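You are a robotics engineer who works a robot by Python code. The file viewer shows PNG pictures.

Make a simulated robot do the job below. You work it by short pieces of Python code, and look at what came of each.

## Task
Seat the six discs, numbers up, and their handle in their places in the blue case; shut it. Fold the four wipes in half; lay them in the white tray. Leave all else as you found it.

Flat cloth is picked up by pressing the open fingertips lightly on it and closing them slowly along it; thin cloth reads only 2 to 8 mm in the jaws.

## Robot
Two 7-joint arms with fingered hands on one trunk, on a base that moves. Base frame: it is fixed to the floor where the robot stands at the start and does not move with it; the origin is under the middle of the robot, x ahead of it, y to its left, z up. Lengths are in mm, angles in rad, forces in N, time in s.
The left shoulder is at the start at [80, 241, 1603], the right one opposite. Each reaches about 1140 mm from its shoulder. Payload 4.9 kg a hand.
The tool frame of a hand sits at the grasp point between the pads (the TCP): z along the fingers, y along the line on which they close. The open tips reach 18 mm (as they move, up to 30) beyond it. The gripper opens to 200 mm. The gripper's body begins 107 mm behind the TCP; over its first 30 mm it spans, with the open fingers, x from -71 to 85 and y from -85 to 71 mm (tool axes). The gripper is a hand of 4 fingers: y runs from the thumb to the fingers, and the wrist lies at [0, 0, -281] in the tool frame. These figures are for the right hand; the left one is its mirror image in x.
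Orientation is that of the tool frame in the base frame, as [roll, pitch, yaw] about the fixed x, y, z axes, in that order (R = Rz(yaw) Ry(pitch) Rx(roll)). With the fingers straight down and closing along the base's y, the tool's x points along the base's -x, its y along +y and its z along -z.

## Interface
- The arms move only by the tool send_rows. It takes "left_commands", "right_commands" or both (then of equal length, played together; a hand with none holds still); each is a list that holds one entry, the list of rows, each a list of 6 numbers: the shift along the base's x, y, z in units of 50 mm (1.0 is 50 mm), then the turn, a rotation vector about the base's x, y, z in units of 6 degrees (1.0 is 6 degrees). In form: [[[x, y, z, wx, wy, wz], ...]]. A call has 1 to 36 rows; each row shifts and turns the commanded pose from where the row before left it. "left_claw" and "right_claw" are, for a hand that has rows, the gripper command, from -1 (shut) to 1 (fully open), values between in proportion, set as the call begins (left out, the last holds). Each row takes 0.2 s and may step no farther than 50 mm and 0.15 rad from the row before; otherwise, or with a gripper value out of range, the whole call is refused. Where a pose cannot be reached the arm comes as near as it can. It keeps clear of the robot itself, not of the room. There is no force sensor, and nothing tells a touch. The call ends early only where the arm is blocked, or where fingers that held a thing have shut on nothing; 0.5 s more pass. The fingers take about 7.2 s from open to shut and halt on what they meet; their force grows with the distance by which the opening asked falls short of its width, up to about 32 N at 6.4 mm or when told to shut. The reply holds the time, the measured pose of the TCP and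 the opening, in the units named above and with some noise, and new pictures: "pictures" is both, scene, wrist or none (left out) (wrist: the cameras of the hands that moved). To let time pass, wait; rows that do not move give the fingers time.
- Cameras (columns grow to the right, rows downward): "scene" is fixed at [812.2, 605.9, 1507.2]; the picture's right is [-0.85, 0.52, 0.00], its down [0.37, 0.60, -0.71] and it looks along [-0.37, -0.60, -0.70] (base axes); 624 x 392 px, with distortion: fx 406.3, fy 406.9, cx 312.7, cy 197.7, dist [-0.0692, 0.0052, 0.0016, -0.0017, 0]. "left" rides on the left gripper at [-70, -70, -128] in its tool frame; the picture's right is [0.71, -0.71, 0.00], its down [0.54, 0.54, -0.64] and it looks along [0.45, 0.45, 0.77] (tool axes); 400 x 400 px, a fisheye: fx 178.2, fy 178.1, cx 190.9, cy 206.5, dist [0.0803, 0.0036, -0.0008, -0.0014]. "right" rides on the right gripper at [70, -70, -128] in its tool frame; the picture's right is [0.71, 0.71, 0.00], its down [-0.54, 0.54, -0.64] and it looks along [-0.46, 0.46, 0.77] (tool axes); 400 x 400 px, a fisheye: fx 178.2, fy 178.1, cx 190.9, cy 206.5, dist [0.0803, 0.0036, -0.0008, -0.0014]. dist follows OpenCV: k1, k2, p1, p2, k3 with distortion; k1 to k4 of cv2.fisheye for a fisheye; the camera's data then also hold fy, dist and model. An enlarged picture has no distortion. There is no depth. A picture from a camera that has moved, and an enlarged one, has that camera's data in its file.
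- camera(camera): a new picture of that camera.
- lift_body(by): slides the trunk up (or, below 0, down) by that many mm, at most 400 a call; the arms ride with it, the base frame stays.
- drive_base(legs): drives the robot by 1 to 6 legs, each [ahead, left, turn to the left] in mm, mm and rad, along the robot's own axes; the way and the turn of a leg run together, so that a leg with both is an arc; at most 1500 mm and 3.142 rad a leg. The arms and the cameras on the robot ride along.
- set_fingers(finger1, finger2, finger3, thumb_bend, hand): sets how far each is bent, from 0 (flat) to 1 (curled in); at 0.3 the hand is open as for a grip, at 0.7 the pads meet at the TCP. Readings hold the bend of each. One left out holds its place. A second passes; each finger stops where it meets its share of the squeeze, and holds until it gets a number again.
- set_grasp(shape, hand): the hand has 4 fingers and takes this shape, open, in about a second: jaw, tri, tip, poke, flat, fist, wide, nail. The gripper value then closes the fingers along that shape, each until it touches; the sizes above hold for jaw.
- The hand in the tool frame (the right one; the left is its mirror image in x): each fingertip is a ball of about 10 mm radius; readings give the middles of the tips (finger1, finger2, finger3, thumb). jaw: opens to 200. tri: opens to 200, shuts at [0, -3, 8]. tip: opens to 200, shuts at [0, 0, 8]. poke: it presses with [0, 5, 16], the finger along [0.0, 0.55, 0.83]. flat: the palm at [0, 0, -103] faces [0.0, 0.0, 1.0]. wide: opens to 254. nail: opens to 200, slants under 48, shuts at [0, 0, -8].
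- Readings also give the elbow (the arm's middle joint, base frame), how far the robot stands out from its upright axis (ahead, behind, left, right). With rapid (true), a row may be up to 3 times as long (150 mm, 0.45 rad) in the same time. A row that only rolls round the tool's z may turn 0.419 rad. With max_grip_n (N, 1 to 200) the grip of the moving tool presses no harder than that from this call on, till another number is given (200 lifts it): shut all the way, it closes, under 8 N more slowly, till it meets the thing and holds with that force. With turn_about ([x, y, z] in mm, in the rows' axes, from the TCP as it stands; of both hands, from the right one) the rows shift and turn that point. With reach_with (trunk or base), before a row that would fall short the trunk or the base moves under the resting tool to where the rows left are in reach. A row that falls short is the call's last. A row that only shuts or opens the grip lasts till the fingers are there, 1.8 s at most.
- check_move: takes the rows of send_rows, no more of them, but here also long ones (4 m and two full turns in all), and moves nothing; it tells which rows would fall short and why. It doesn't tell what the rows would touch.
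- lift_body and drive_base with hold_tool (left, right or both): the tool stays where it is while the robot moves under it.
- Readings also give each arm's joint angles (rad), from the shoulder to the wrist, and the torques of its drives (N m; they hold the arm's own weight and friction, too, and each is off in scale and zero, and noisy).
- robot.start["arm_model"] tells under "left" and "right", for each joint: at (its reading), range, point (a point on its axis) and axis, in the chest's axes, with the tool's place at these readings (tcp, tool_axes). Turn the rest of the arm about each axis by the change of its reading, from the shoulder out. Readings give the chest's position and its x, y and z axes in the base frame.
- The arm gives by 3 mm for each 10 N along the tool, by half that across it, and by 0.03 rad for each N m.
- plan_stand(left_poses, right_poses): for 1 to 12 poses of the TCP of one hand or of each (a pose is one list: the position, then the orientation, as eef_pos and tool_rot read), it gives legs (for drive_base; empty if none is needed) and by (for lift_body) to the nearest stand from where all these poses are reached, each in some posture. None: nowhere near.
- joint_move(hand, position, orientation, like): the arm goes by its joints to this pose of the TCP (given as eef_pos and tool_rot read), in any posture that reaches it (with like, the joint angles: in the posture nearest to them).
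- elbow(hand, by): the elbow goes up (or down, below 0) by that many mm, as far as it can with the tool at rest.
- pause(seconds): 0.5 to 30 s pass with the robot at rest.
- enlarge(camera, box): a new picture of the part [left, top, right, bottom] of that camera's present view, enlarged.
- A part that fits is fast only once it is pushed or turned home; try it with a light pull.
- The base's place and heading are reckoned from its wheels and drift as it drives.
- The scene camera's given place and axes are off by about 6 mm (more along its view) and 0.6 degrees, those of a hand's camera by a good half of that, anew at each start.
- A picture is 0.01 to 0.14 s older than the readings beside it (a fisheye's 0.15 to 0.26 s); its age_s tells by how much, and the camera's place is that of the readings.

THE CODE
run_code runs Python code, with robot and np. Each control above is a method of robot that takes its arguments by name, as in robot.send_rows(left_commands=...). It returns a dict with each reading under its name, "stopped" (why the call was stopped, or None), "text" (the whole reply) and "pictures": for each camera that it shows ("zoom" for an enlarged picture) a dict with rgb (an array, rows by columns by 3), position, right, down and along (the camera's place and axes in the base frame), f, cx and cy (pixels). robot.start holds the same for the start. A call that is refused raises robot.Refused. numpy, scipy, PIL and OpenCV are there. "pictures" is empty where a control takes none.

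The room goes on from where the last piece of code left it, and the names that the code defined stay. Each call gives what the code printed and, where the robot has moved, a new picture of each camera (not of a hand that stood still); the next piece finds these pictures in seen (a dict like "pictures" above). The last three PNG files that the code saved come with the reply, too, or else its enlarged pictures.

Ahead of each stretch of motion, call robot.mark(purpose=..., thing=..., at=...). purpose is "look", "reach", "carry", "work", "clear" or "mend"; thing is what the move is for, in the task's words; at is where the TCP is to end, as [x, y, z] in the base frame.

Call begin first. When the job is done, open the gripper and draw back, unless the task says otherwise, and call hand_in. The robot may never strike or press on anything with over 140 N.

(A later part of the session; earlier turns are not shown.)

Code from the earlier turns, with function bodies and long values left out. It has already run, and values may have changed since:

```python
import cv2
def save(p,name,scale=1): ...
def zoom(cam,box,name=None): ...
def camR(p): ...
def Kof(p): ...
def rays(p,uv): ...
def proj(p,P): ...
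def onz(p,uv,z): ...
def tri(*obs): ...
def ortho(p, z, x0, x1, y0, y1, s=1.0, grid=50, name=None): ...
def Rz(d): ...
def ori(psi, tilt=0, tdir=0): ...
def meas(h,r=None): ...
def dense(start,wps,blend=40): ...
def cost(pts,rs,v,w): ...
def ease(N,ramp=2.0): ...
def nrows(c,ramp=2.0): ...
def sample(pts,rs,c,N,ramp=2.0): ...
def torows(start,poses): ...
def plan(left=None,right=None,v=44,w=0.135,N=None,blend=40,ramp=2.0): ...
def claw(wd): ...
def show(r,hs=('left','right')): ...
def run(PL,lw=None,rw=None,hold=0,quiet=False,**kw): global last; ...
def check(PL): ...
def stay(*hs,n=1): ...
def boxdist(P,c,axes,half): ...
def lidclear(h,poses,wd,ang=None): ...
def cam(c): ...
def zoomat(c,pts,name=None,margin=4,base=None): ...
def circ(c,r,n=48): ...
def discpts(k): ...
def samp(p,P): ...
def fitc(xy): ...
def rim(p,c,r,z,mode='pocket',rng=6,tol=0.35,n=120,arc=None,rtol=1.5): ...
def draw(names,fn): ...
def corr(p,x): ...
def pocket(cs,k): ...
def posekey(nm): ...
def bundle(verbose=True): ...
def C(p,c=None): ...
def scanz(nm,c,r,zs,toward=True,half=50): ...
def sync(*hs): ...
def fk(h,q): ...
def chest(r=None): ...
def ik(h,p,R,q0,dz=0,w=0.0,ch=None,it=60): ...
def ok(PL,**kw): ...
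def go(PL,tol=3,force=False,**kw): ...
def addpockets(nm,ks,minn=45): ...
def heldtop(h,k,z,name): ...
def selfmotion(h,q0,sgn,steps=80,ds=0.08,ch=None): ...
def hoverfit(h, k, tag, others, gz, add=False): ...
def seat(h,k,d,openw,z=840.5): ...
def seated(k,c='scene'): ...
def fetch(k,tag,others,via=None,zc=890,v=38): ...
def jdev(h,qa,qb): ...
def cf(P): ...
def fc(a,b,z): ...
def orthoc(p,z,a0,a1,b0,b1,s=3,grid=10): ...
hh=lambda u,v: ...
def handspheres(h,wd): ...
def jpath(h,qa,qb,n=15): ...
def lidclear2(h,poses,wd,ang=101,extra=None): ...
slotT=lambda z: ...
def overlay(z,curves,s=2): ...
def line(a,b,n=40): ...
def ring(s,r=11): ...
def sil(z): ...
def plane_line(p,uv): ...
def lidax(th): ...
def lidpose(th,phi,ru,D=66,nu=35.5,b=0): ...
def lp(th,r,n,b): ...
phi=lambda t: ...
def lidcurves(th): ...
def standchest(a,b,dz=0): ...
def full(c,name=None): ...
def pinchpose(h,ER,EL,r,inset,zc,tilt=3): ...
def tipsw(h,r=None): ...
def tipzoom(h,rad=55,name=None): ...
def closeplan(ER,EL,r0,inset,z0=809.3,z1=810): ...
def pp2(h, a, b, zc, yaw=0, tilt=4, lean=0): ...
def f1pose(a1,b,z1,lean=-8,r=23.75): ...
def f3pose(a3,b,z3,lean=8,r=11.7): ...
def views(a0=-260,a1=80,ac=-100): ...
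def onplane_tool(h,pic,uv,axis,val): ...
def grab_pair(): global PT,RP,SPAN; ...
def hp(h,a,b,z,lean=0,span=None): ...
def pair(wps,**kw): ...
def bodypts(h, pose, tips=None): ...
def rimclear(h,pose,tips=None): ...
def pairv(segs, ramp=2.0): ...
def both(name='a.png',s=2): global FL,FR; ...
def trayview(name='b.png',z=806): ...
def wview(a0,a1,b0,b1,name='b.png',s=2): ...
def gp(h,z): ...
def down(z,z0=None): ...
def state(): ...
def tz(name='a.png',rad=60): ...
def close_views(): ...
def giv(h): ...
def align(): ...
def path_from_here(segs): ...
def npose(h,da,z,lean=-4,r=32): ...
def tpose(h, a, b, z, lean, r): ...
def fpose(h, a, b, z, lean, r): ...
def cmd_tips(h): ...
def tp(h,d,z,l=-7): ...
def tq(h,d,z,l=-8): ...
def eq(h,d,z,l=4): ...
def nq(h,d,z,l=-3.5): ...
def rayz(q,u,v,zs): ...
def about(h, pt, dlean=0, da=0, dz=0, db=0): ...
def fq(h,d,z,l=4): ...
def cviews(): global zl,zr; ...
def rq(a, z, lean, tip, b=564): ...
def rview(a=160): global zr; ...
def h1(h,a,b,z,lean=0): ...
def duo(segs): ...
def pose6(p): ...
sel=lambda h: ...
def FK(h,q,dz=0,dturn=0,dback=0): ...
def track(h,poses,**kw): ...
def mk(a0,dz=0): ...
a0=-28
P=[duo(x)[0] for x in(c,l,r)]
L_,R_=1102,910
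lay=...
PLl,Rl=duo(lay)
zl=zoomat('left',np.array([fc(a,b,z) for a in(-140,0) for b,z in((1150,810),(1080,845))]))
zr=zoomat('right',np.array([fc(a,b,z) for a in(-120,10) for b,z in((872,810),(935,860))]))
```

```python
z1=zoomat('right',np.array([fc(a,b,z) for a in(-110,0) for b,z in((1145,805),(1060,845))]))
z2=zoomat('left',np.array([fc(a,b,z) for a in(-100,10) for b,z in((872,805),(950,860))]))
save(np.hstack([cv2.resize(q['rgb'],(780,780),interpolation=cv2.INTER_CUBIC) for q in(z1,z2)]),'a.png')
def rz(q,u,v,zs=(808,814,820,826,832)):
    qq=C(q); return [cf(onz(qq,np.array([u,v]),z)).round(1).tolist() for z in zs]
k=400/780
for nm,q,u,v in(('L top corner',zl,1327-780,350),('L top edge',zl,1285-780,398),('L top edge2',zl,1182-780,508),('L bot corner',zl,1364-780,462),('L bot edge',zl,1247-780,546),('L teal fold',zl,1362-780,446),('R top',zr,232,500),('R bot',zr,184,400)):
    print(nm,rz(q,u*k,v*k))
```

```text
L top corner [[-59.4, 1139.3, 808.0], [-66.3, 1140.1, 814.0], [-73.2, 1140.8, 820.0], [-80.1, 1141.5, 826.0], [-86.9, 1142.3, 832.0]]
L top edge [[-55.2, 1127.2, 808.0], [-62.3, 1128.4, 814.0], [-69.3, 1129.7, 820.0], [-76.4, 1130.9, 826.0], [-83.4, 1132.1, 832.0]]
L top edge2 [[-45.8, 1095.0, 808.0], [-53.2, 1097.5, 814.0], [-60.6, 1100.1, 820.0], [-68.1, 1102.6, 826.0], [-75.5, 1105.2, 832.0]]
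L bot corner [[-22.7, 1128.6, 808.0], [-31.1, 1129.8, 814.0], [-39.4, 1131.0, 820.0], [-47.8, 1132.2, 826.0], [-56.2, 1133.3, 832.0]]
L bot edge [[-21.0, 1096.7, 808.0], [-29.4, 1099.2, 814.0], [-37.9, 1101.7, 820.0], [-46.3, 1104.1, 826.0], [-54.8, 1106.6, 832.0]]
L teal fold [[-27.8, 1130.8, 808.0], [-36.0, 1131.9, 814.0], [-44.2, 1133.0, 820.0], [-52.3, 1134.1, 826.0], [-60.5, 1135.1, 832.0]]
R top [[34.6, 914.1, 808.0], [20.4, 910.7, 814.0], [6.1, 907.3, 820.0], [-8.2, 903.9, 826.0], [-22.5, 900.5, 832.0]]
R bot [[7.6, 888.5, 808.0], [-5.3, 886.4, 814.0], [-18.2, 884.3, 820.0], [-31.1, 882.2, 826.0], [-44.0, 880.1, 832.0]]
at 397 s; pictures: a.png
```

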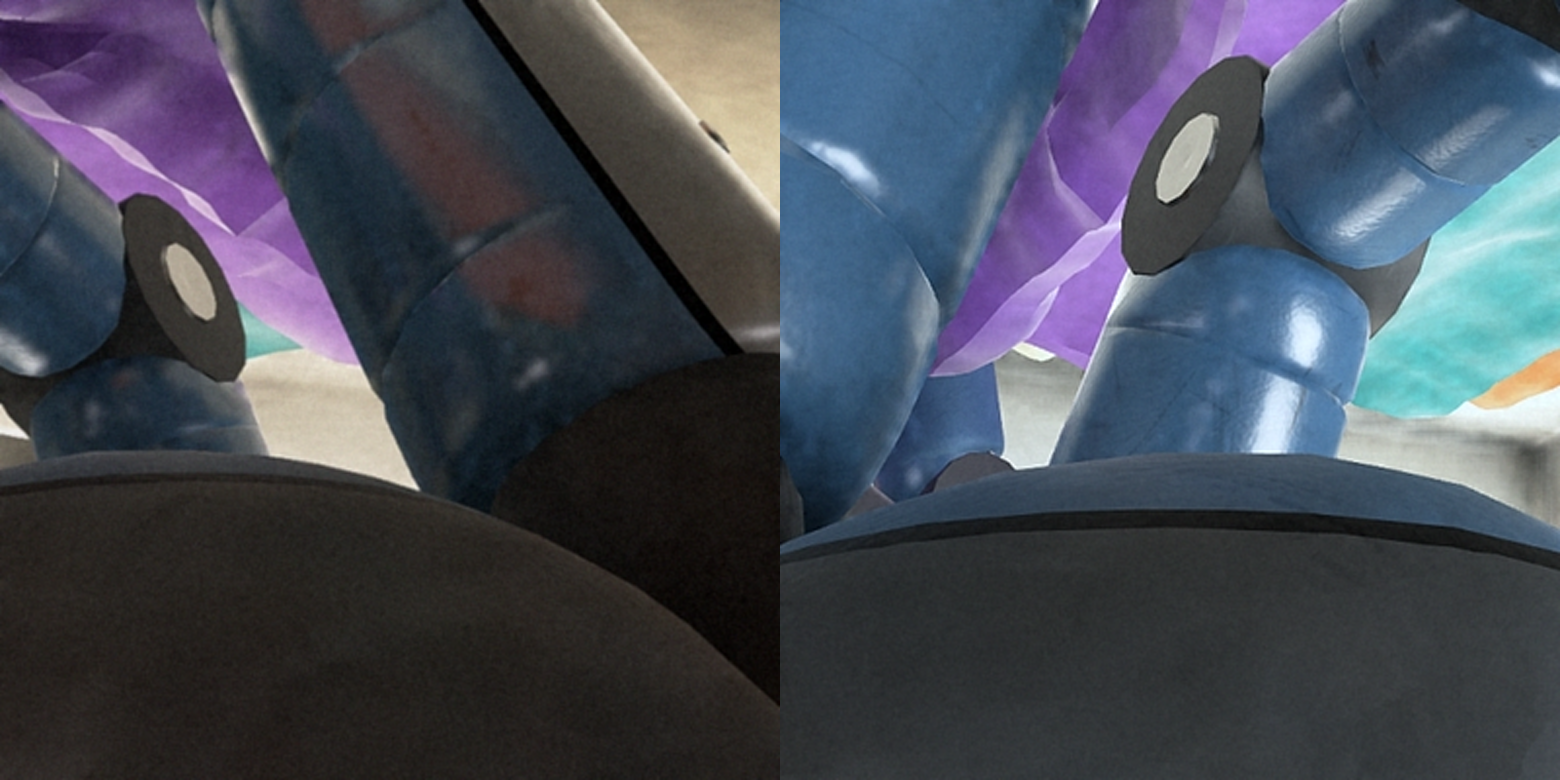

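```python
up=[((-133,L_,836,-11),(-109,R_,837,-29),12),((-104,L_,866,-8),(-88,R_,858,-22),14),((-76,L_-1,897,-4),(-64,R_-1,881,-14),14),((-58,L_-2,913,-1),(-50,R_-2,892,-9),12),((-43,L_-2,911,0),(-44,R_-2,894,-7),9)]
PLu,Ru=duo(up); print(len(Ru))
robot.mark(purpose='mend',thing='purple wipe',at=[float(v) for v in h1('left',-111,L_-2,834,-20)[0]])
go(PLu,tol=6,quiet=True); state(); both('c.png'); trayview(z=812)
zl=zoomat('left',np.array([fc(a,b,z) for a in(-85,15) for b,z in((1150,810),(1085,900))]))
zr=zoomat('right',np.array([fc(a,b,z) for a in(-85,15) for b,z in((872,810),(930,890))]))
save(np.hstack([cv2.resize(q['rgb'],(780,780),interpolation=cv2.INTER_CUBIC) for q in(zr,zl)]),'a.png')
```

```text
12
left near [ -53.4 1099.   910.3] far [ -33.6 1098.3  909.6] gap 19.8 give [-0.33 -1.43 -1.05] [0.71, 1.0, 0.69, 0.58]
right near [-55.  906.7 892.9] far [-36.7 907.7 894.6] gap 18.4 give [-0.71 -1.24 -0.27] [0.71, 1.0, 0.69, 0.57]
at 400 s; pictures: scene, right, left, c.png, b.png, a.png
```

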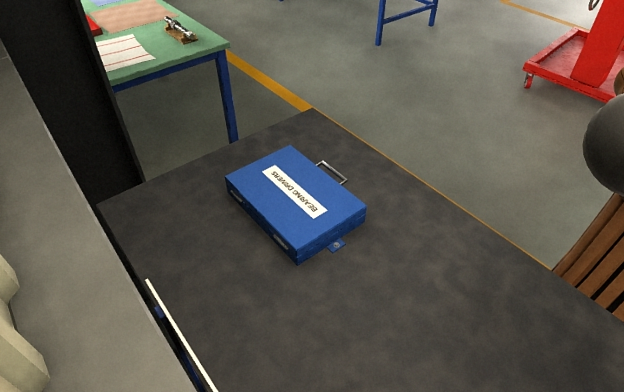

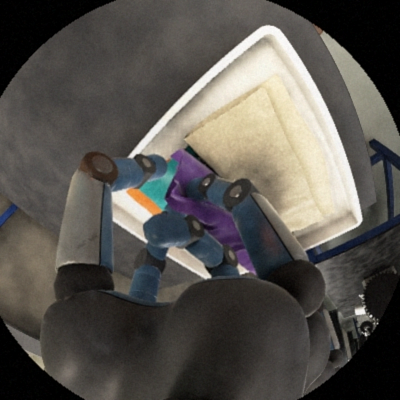

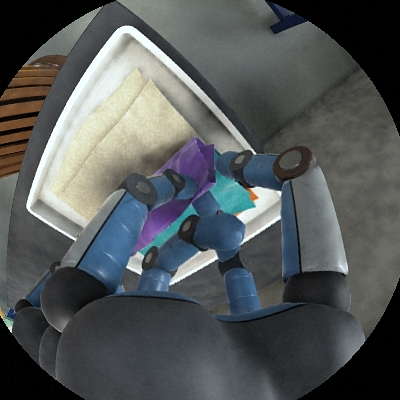

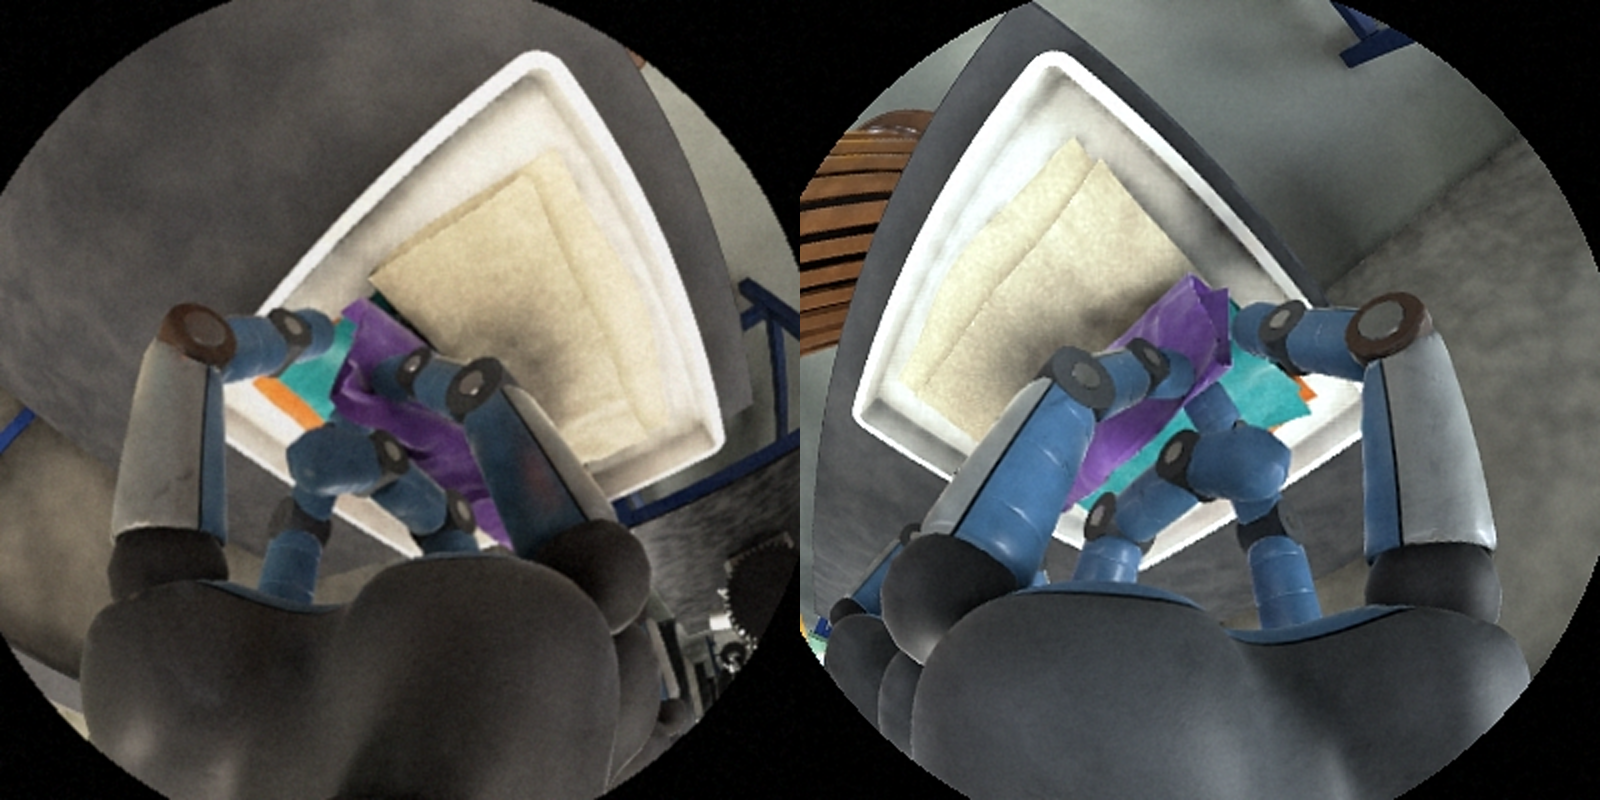

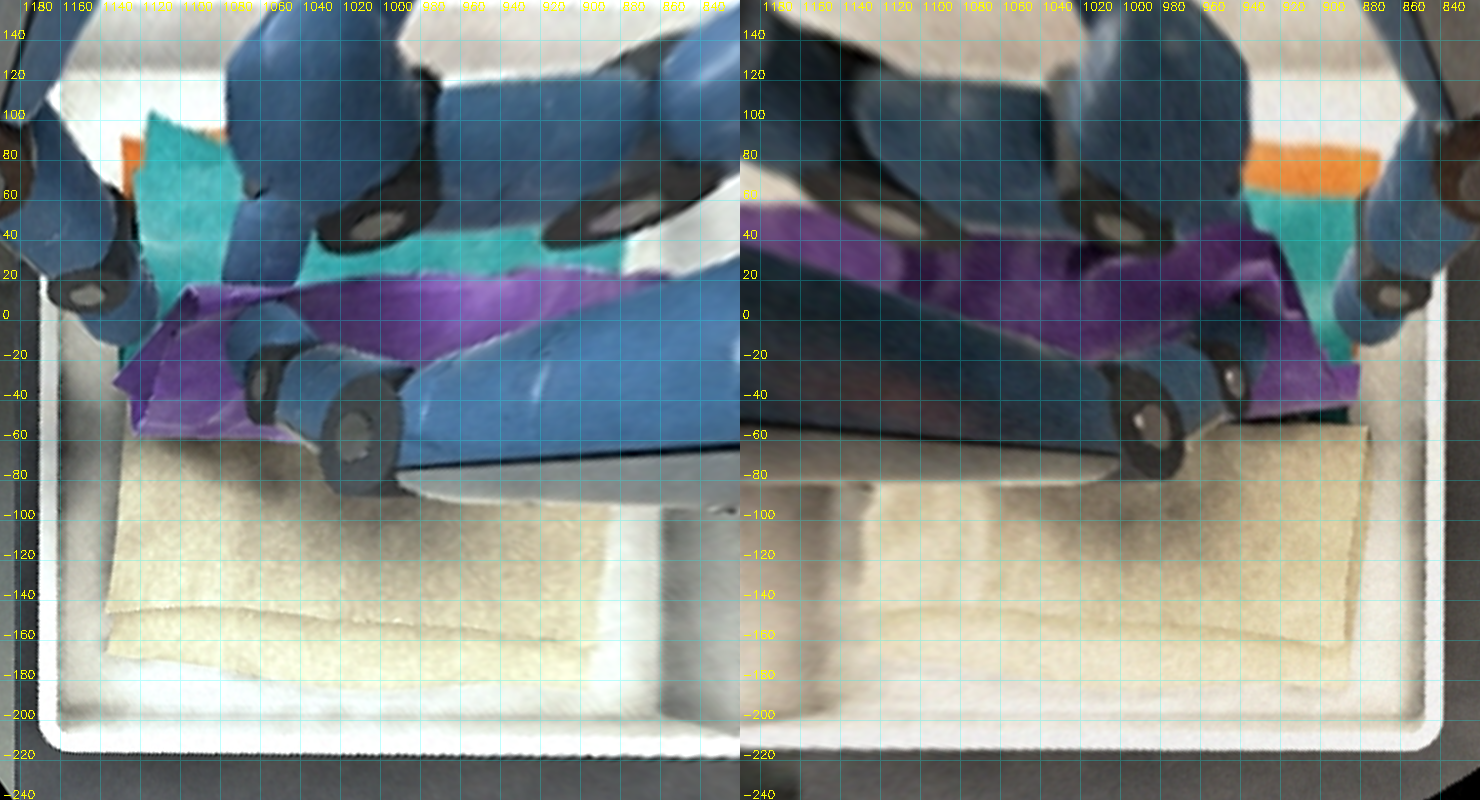

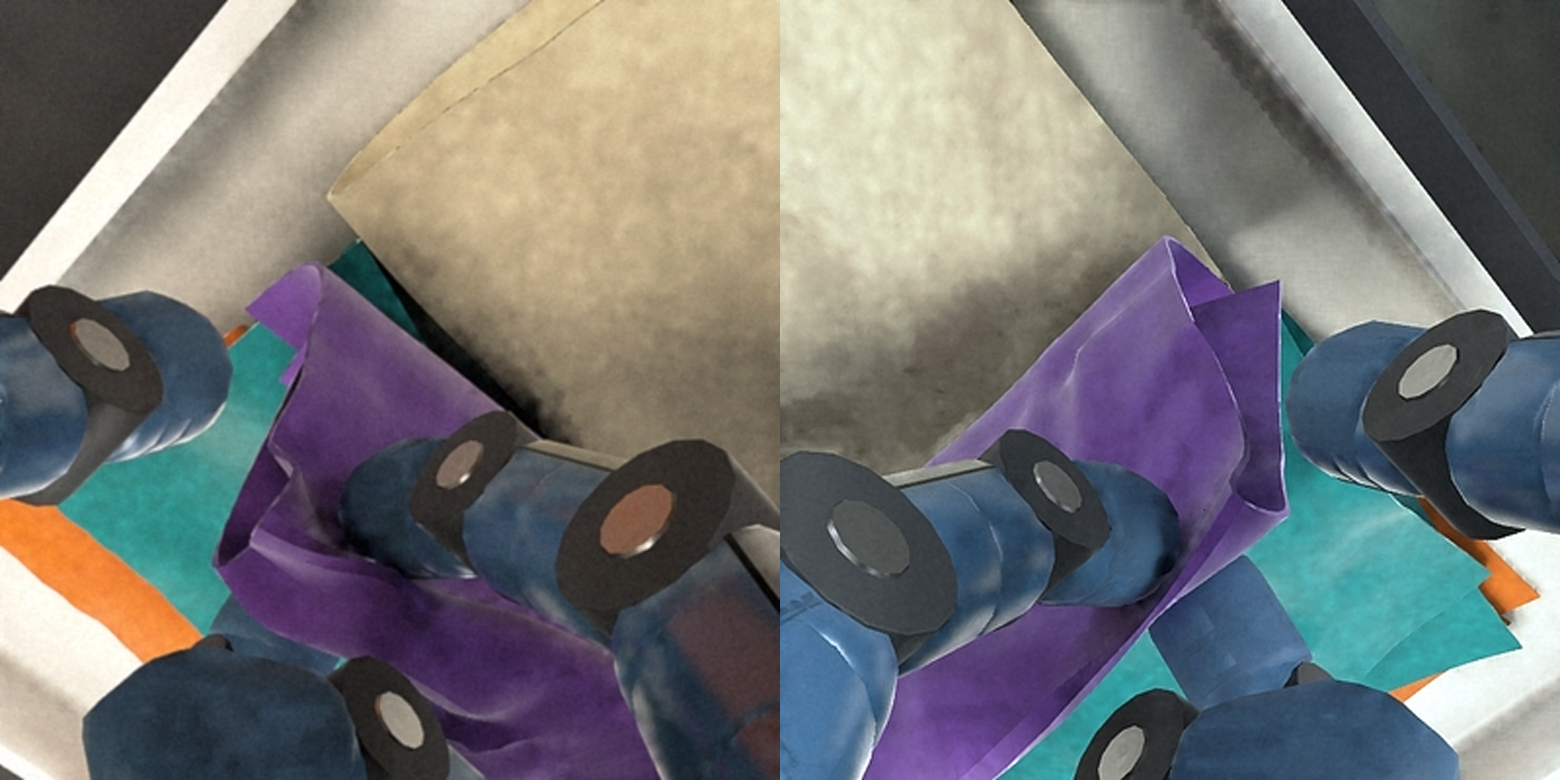

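```python
L_,R_=1099,907
dn=[((-43,1100,911,0),(-44,908,894,-7),8),((-42,L_,895,-1),(-46,R_,891,-8),8),((-49,L_,885,-5),(-54,R_,885,-12),10),((-65,L_,872,-10),(-68,R_,873,-18),12),((-87,L_,852,-16),(-89,R_,854,-24),12),((-107,L_,834,-20),(-108,R_,837,-29),10)]
PLd,Rd=duo(dn); print(len(Rd),[tuple(map(float,rimclear(h,PLd[h][-1]))) for h in PLd])
go(PLd,tol=6,quiet=True); state(); both('c.png'); trayview(z=814)
zl=zoomat('left',np.array([fc(a,b,z) for a in(-145,0) for b,z in((1150,810),(1080,845))]))
zr=zoomat('right',np.array([fc(a,b,z) for a in(-125,10) for b,z in((872,810),(935,860))]))
save(np.hstack([cv2.resize(q['rgb'],(780,780),interpolation=cv2.INTER_CUBIC) for q in(zr,zl)]),'a.png')
```

```text
13 [(9.9, 820.0), (5.5, 821.4)]
left near [-116.7 1096.8  830.2] far [ -97.8 1096.1  836.3] gap 19.8 give [ 0.09 -2.59 -0.78] [0.71, 1.0, 0.69, 0.58]
right near [-117.7  905.1  832.2] far [-101.4  906.   840.8] gap 18.4 give [-0.42 -1.85 -0.14] [0.71, 1.0, 0.69, 0.57]
at 403 s; pictures: scene, right, left, c.png, b.png, a.png
```

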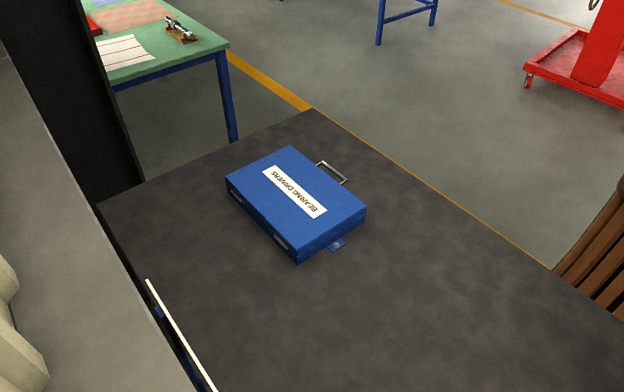

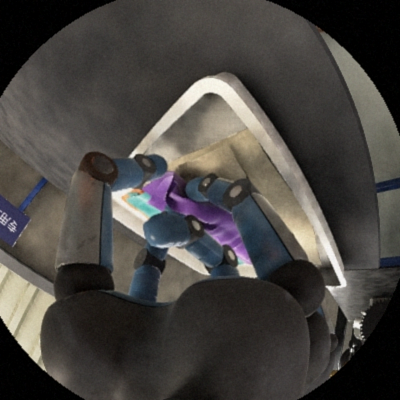

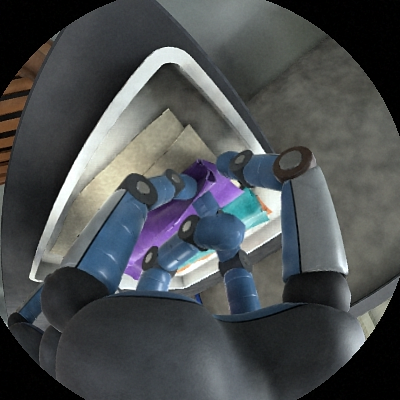

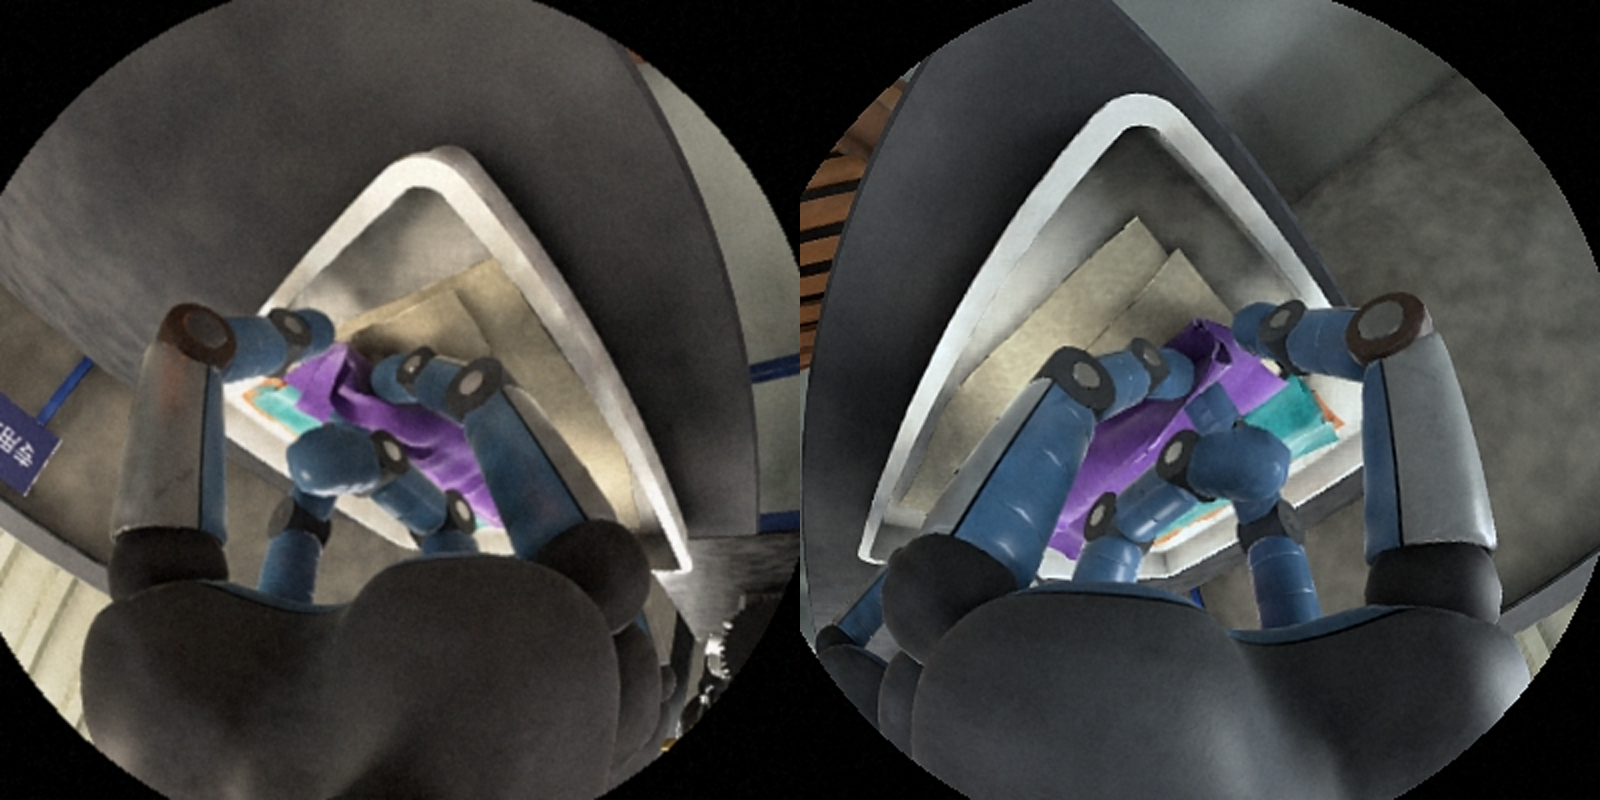

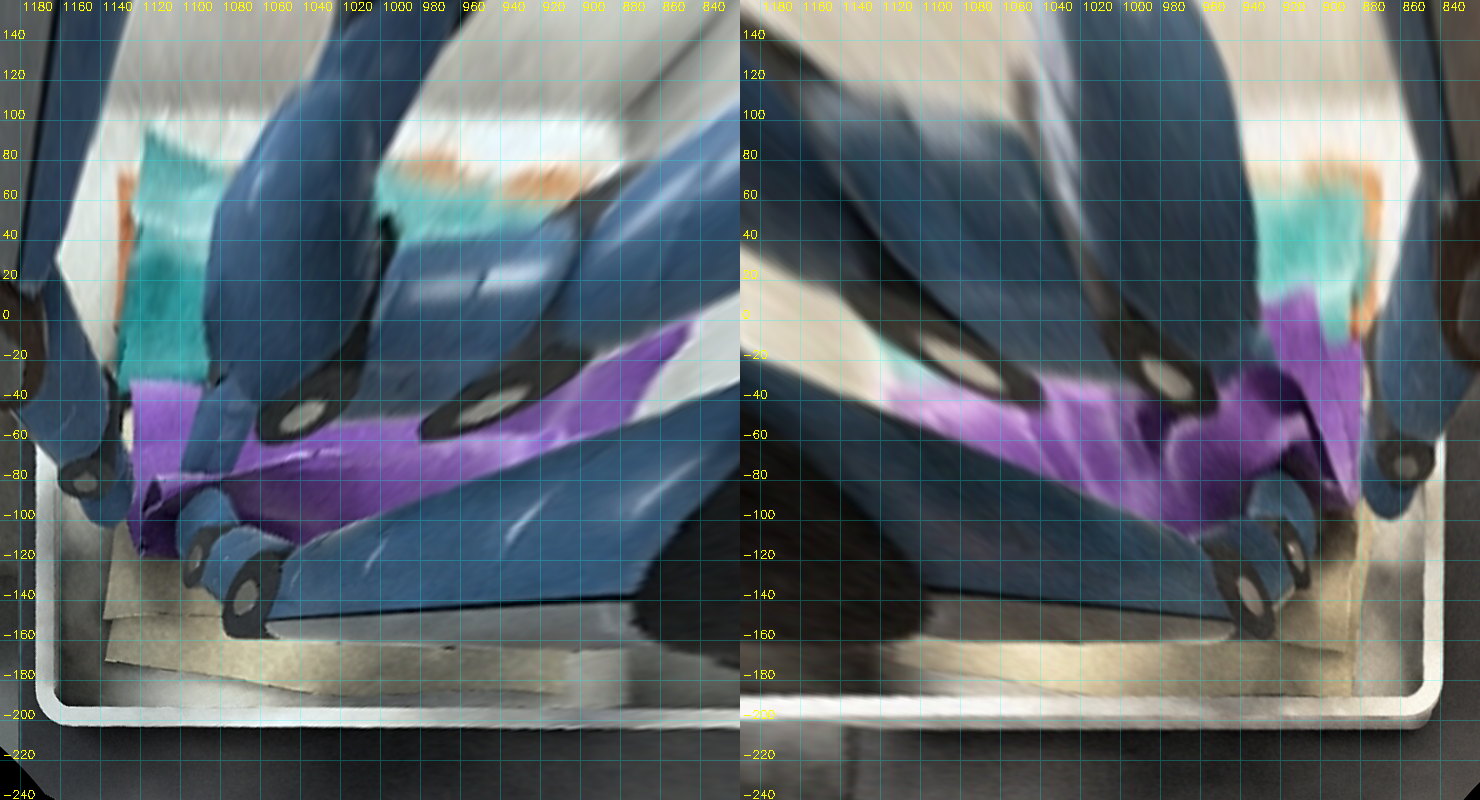

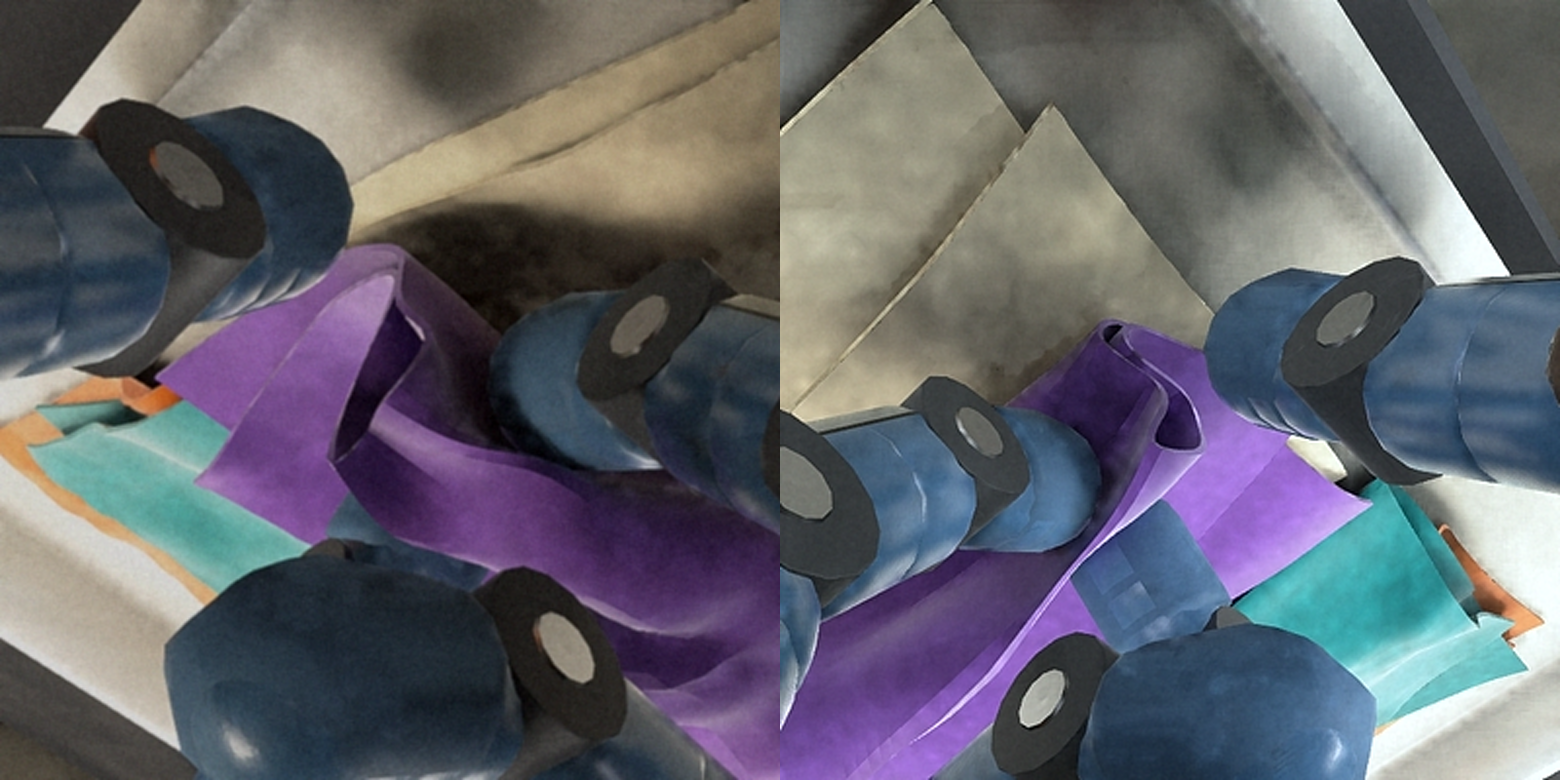

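```python
up=[((-107,L_,834,-20),(-108,R_,837,-29),12),((-90,L_,862,-13),(-84,R_,865,-21),15),((-68,L_,893,-6),(-55,R_,898,-11),15),((-48,L_,912,-1),(-34,R_,920,-3),13),((-33,L_,908,0),(-22,R_,920,0),9)]
PLu,Ru=duo(up); print(len(Ru))
robot.mark(purpose='mend',thing='purple wipe',at=[float(v) for v in h1('left',-105,L_,834,-20)[0]])
go(PLu,tol=6,quiet=True); state(); both('c.png'); trayview(z=820)
zl=zoomat('left',np.array([fc(a,b,z) for a in(-75,25) for b,z in((1150,810),(1085,900))]))
zr=zoomat('right',np.array([fc(a,b,z) for a in(-75,25) for b,z in((868,810),(930,910))]))
save(np.hstack([cv2.resize(q['rgb'],(780,780),interpolation=cv2.INTER_CUBIC) for q in(zr,zl)]),'a.png')
print(cf(np.array(zl['position'])),cf(np.array(zr['position'])))
```

```text
12
left near [ -43.2 1096.7  907.6] far [ -23.4 1096.1  906.9] gap 19.8 give [ 0.02 -2.66 -0.75] [0.71, 1.0, 0.69, 0.58]
right near [-34.2 905.5 921. ] far [-15.  906.3 920.2] gap 19.2 give [-1.03 -1.58  0.29] [0.71, 1.0, 0.69, 0.57]
[-104.44 1156.49 1047.6 ] [ -95.83  845.1  1059.1 ]
at 406 s; pictures: scene, right, left, c.png, b.png, a.png
```

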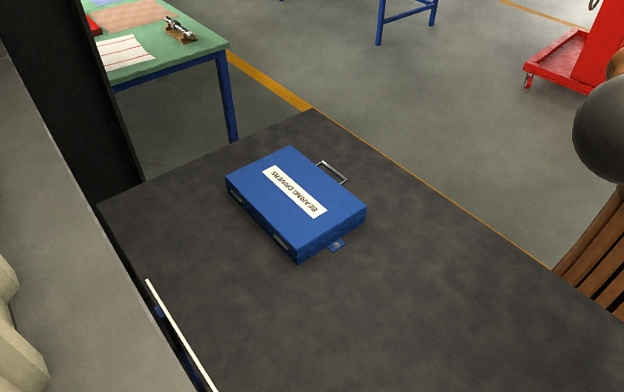

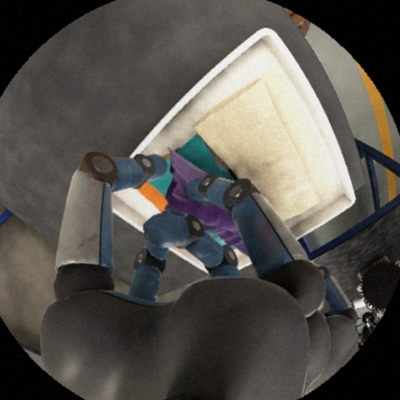

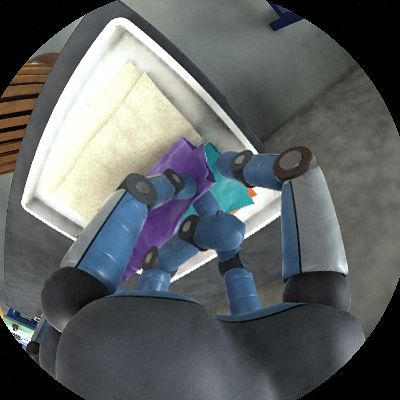

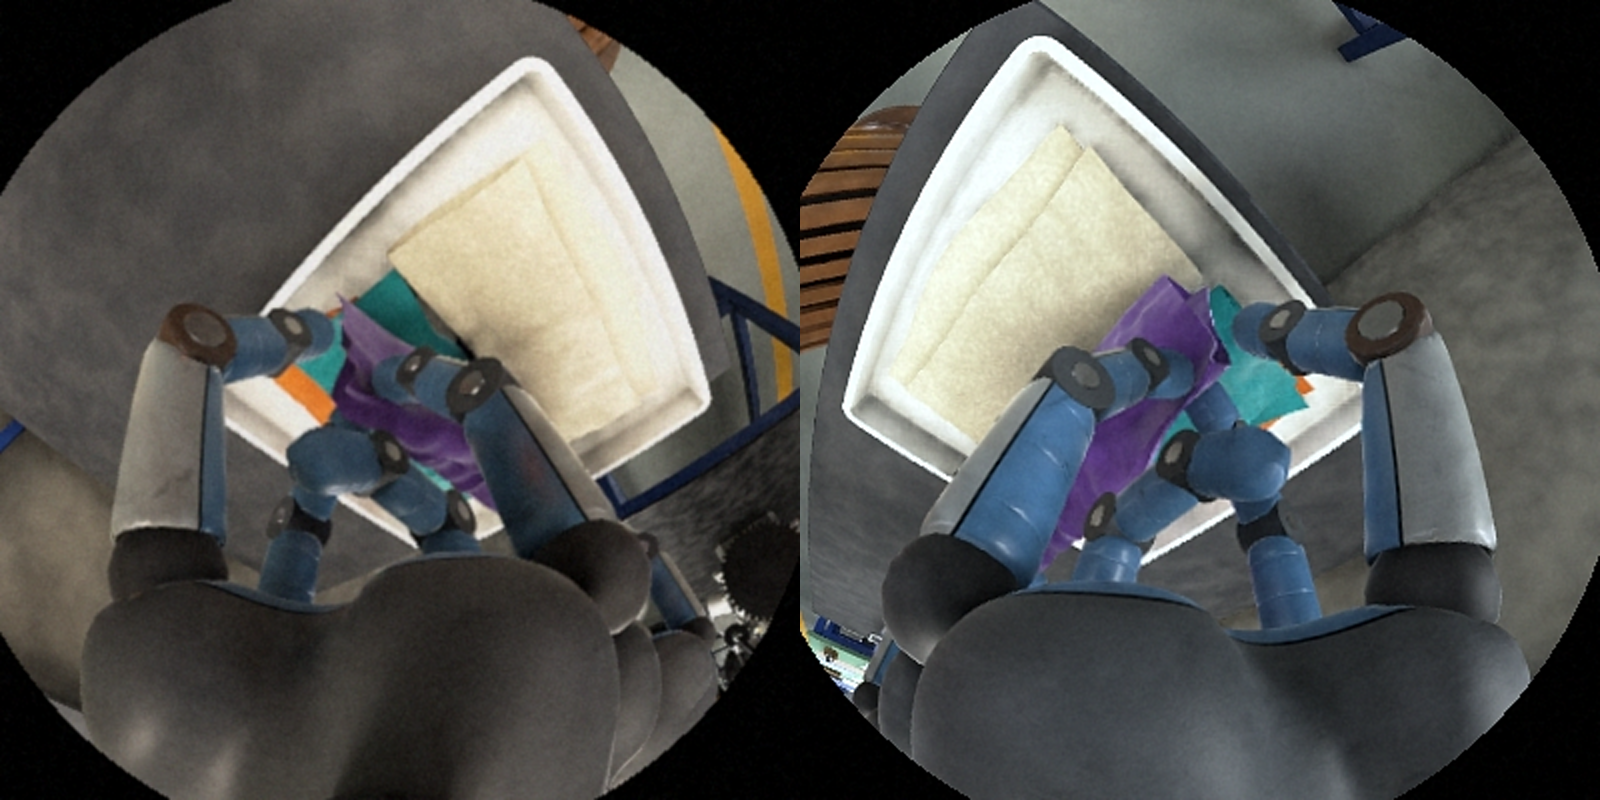

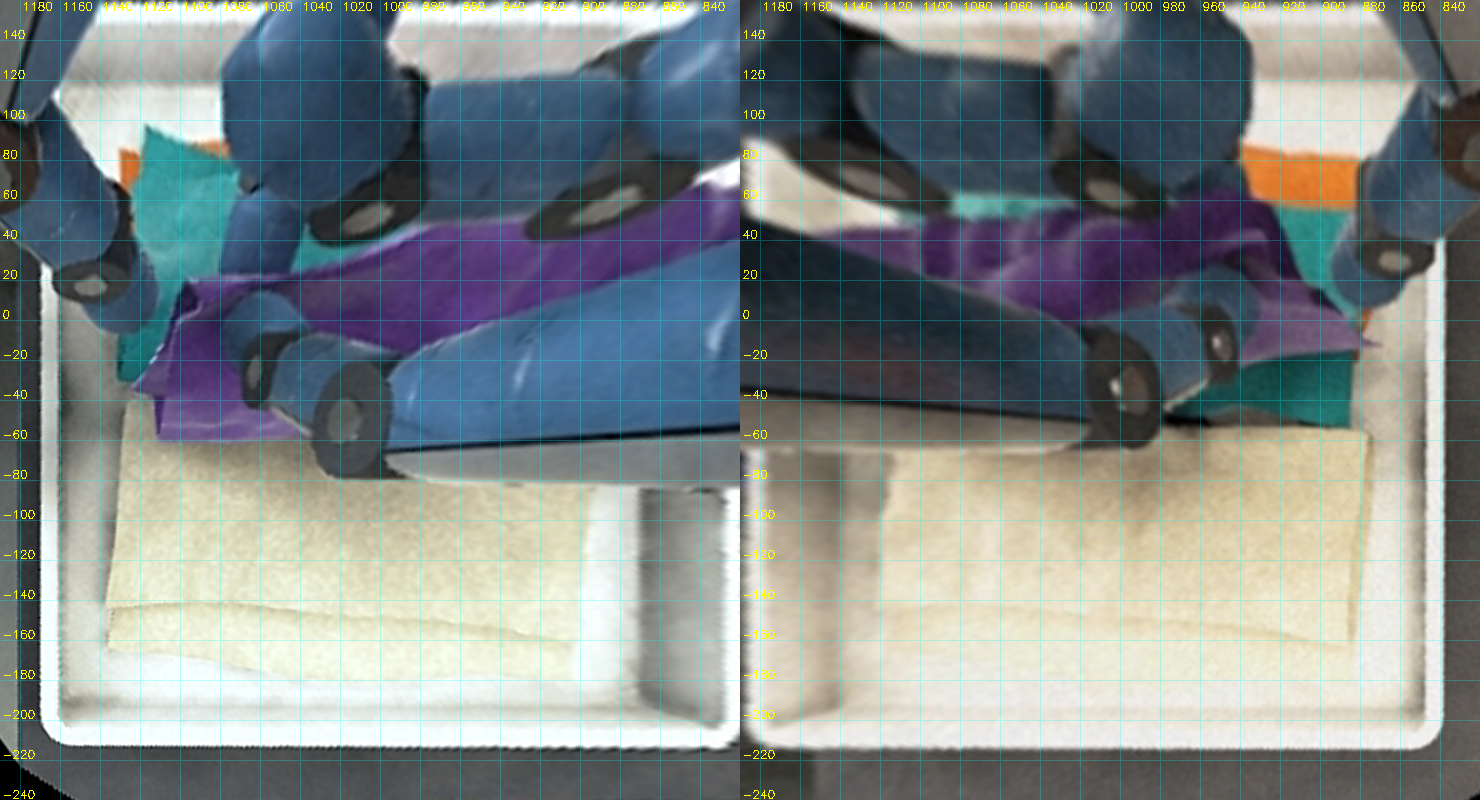

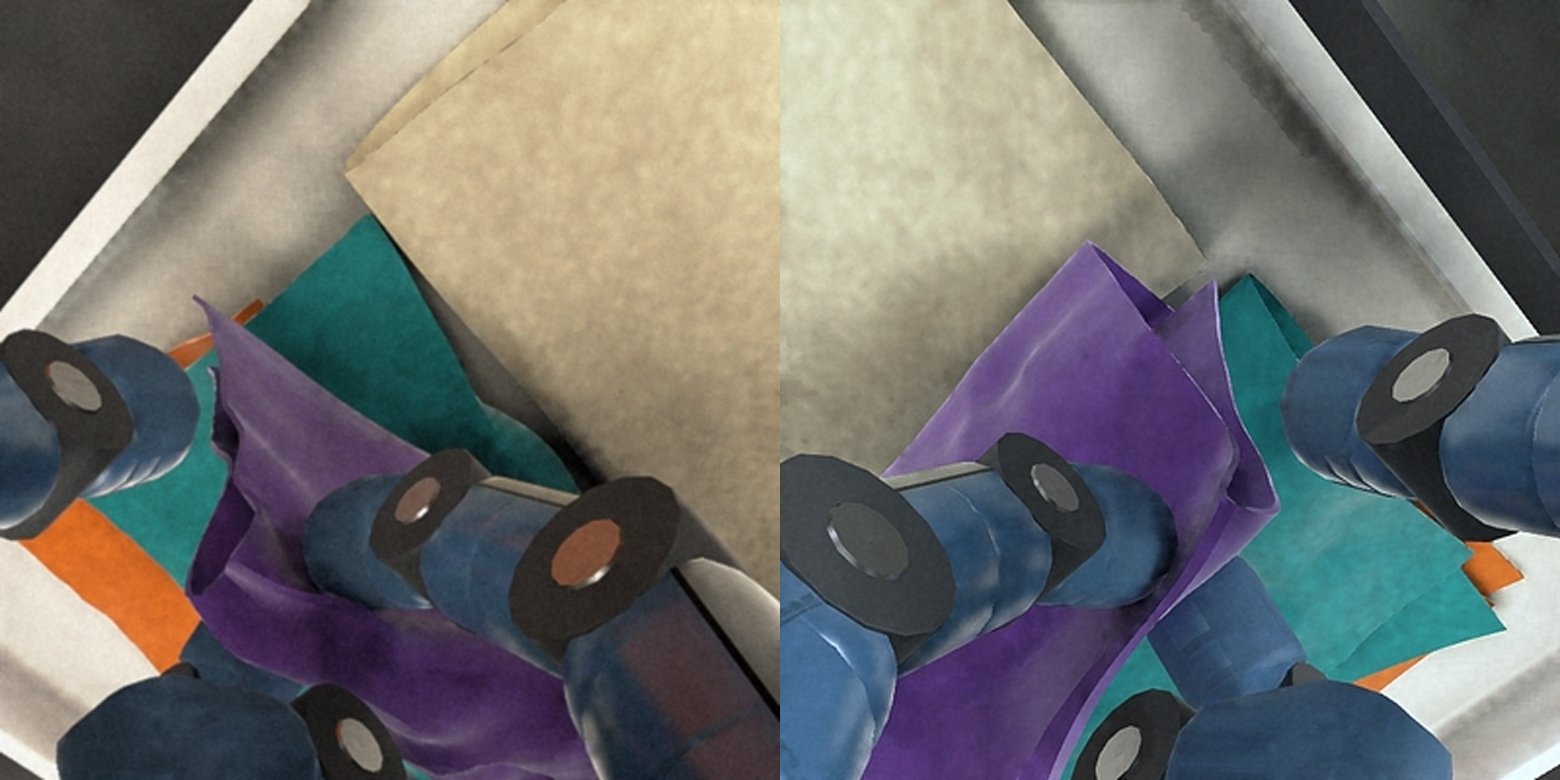

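```python
dn=[((-33,L_,908,0),(-22,R_,920,0),8),((-32,L_,890,-1),(-21,R_,903,-1),8),((-43,L_-1,880,-5),(-30,R_-1,893,-7),10),((-62,L_-2,868,-10),(-47,R_-2,878,-15),12),((-86,L_-4,850,-16),(-69,R_-4,857,-23),12),((-107,L_-5,834,-20),(-90,R_-5,839,-29),10)]
PLd,Rd=duo(dn); print(len(Rd),[tuple(map(float,rimclear(h,PLd[h][-1]))) for h in PLd])
go(PLd,tol=6,quiet=True); state(); both('c.png'); trayview(z=816)
zl=zoomat('left',np.array([fc(a,b,z) for a in(-145,0) for b,z in((1150,810),(1075,845))]))
zr=zoomat('right',np.array([fc(a,b,z) for a in(-115,25) for b,z in((862,810),(930,860))]))
save(np.hstack([cv2.resize(q['rgb'],(780,780),interpolation=cv2.INTER_CUBIC) for q in(zr,zl)]),'a.png')
print(cf(np.array(zl['position'])),cf(np.array(zr['position'])))
```

```text
14 [(14.5, 820.0), (1.9, 823.4)]
left near [-116.3 1091.5  830.2] far [ -97.4 1090.8  836.2] gap 19.8 give [ 0.52 -2.84 -0.78] [0.71, 1.0, 0.69, 0.58]
right near [-99.8 900.1 834.7] far [-83.1 901.1 843. ] gap 18.6 give [-0.12 -1.68  0.06] [0.71, 1.0, 0.69, 0.57]
[-221.3  1151.73  941.5 ] [-222.32  840.02  925.5 ]
at 409 s; pictures: scene, right, left, c.png, b.png, a.png
```

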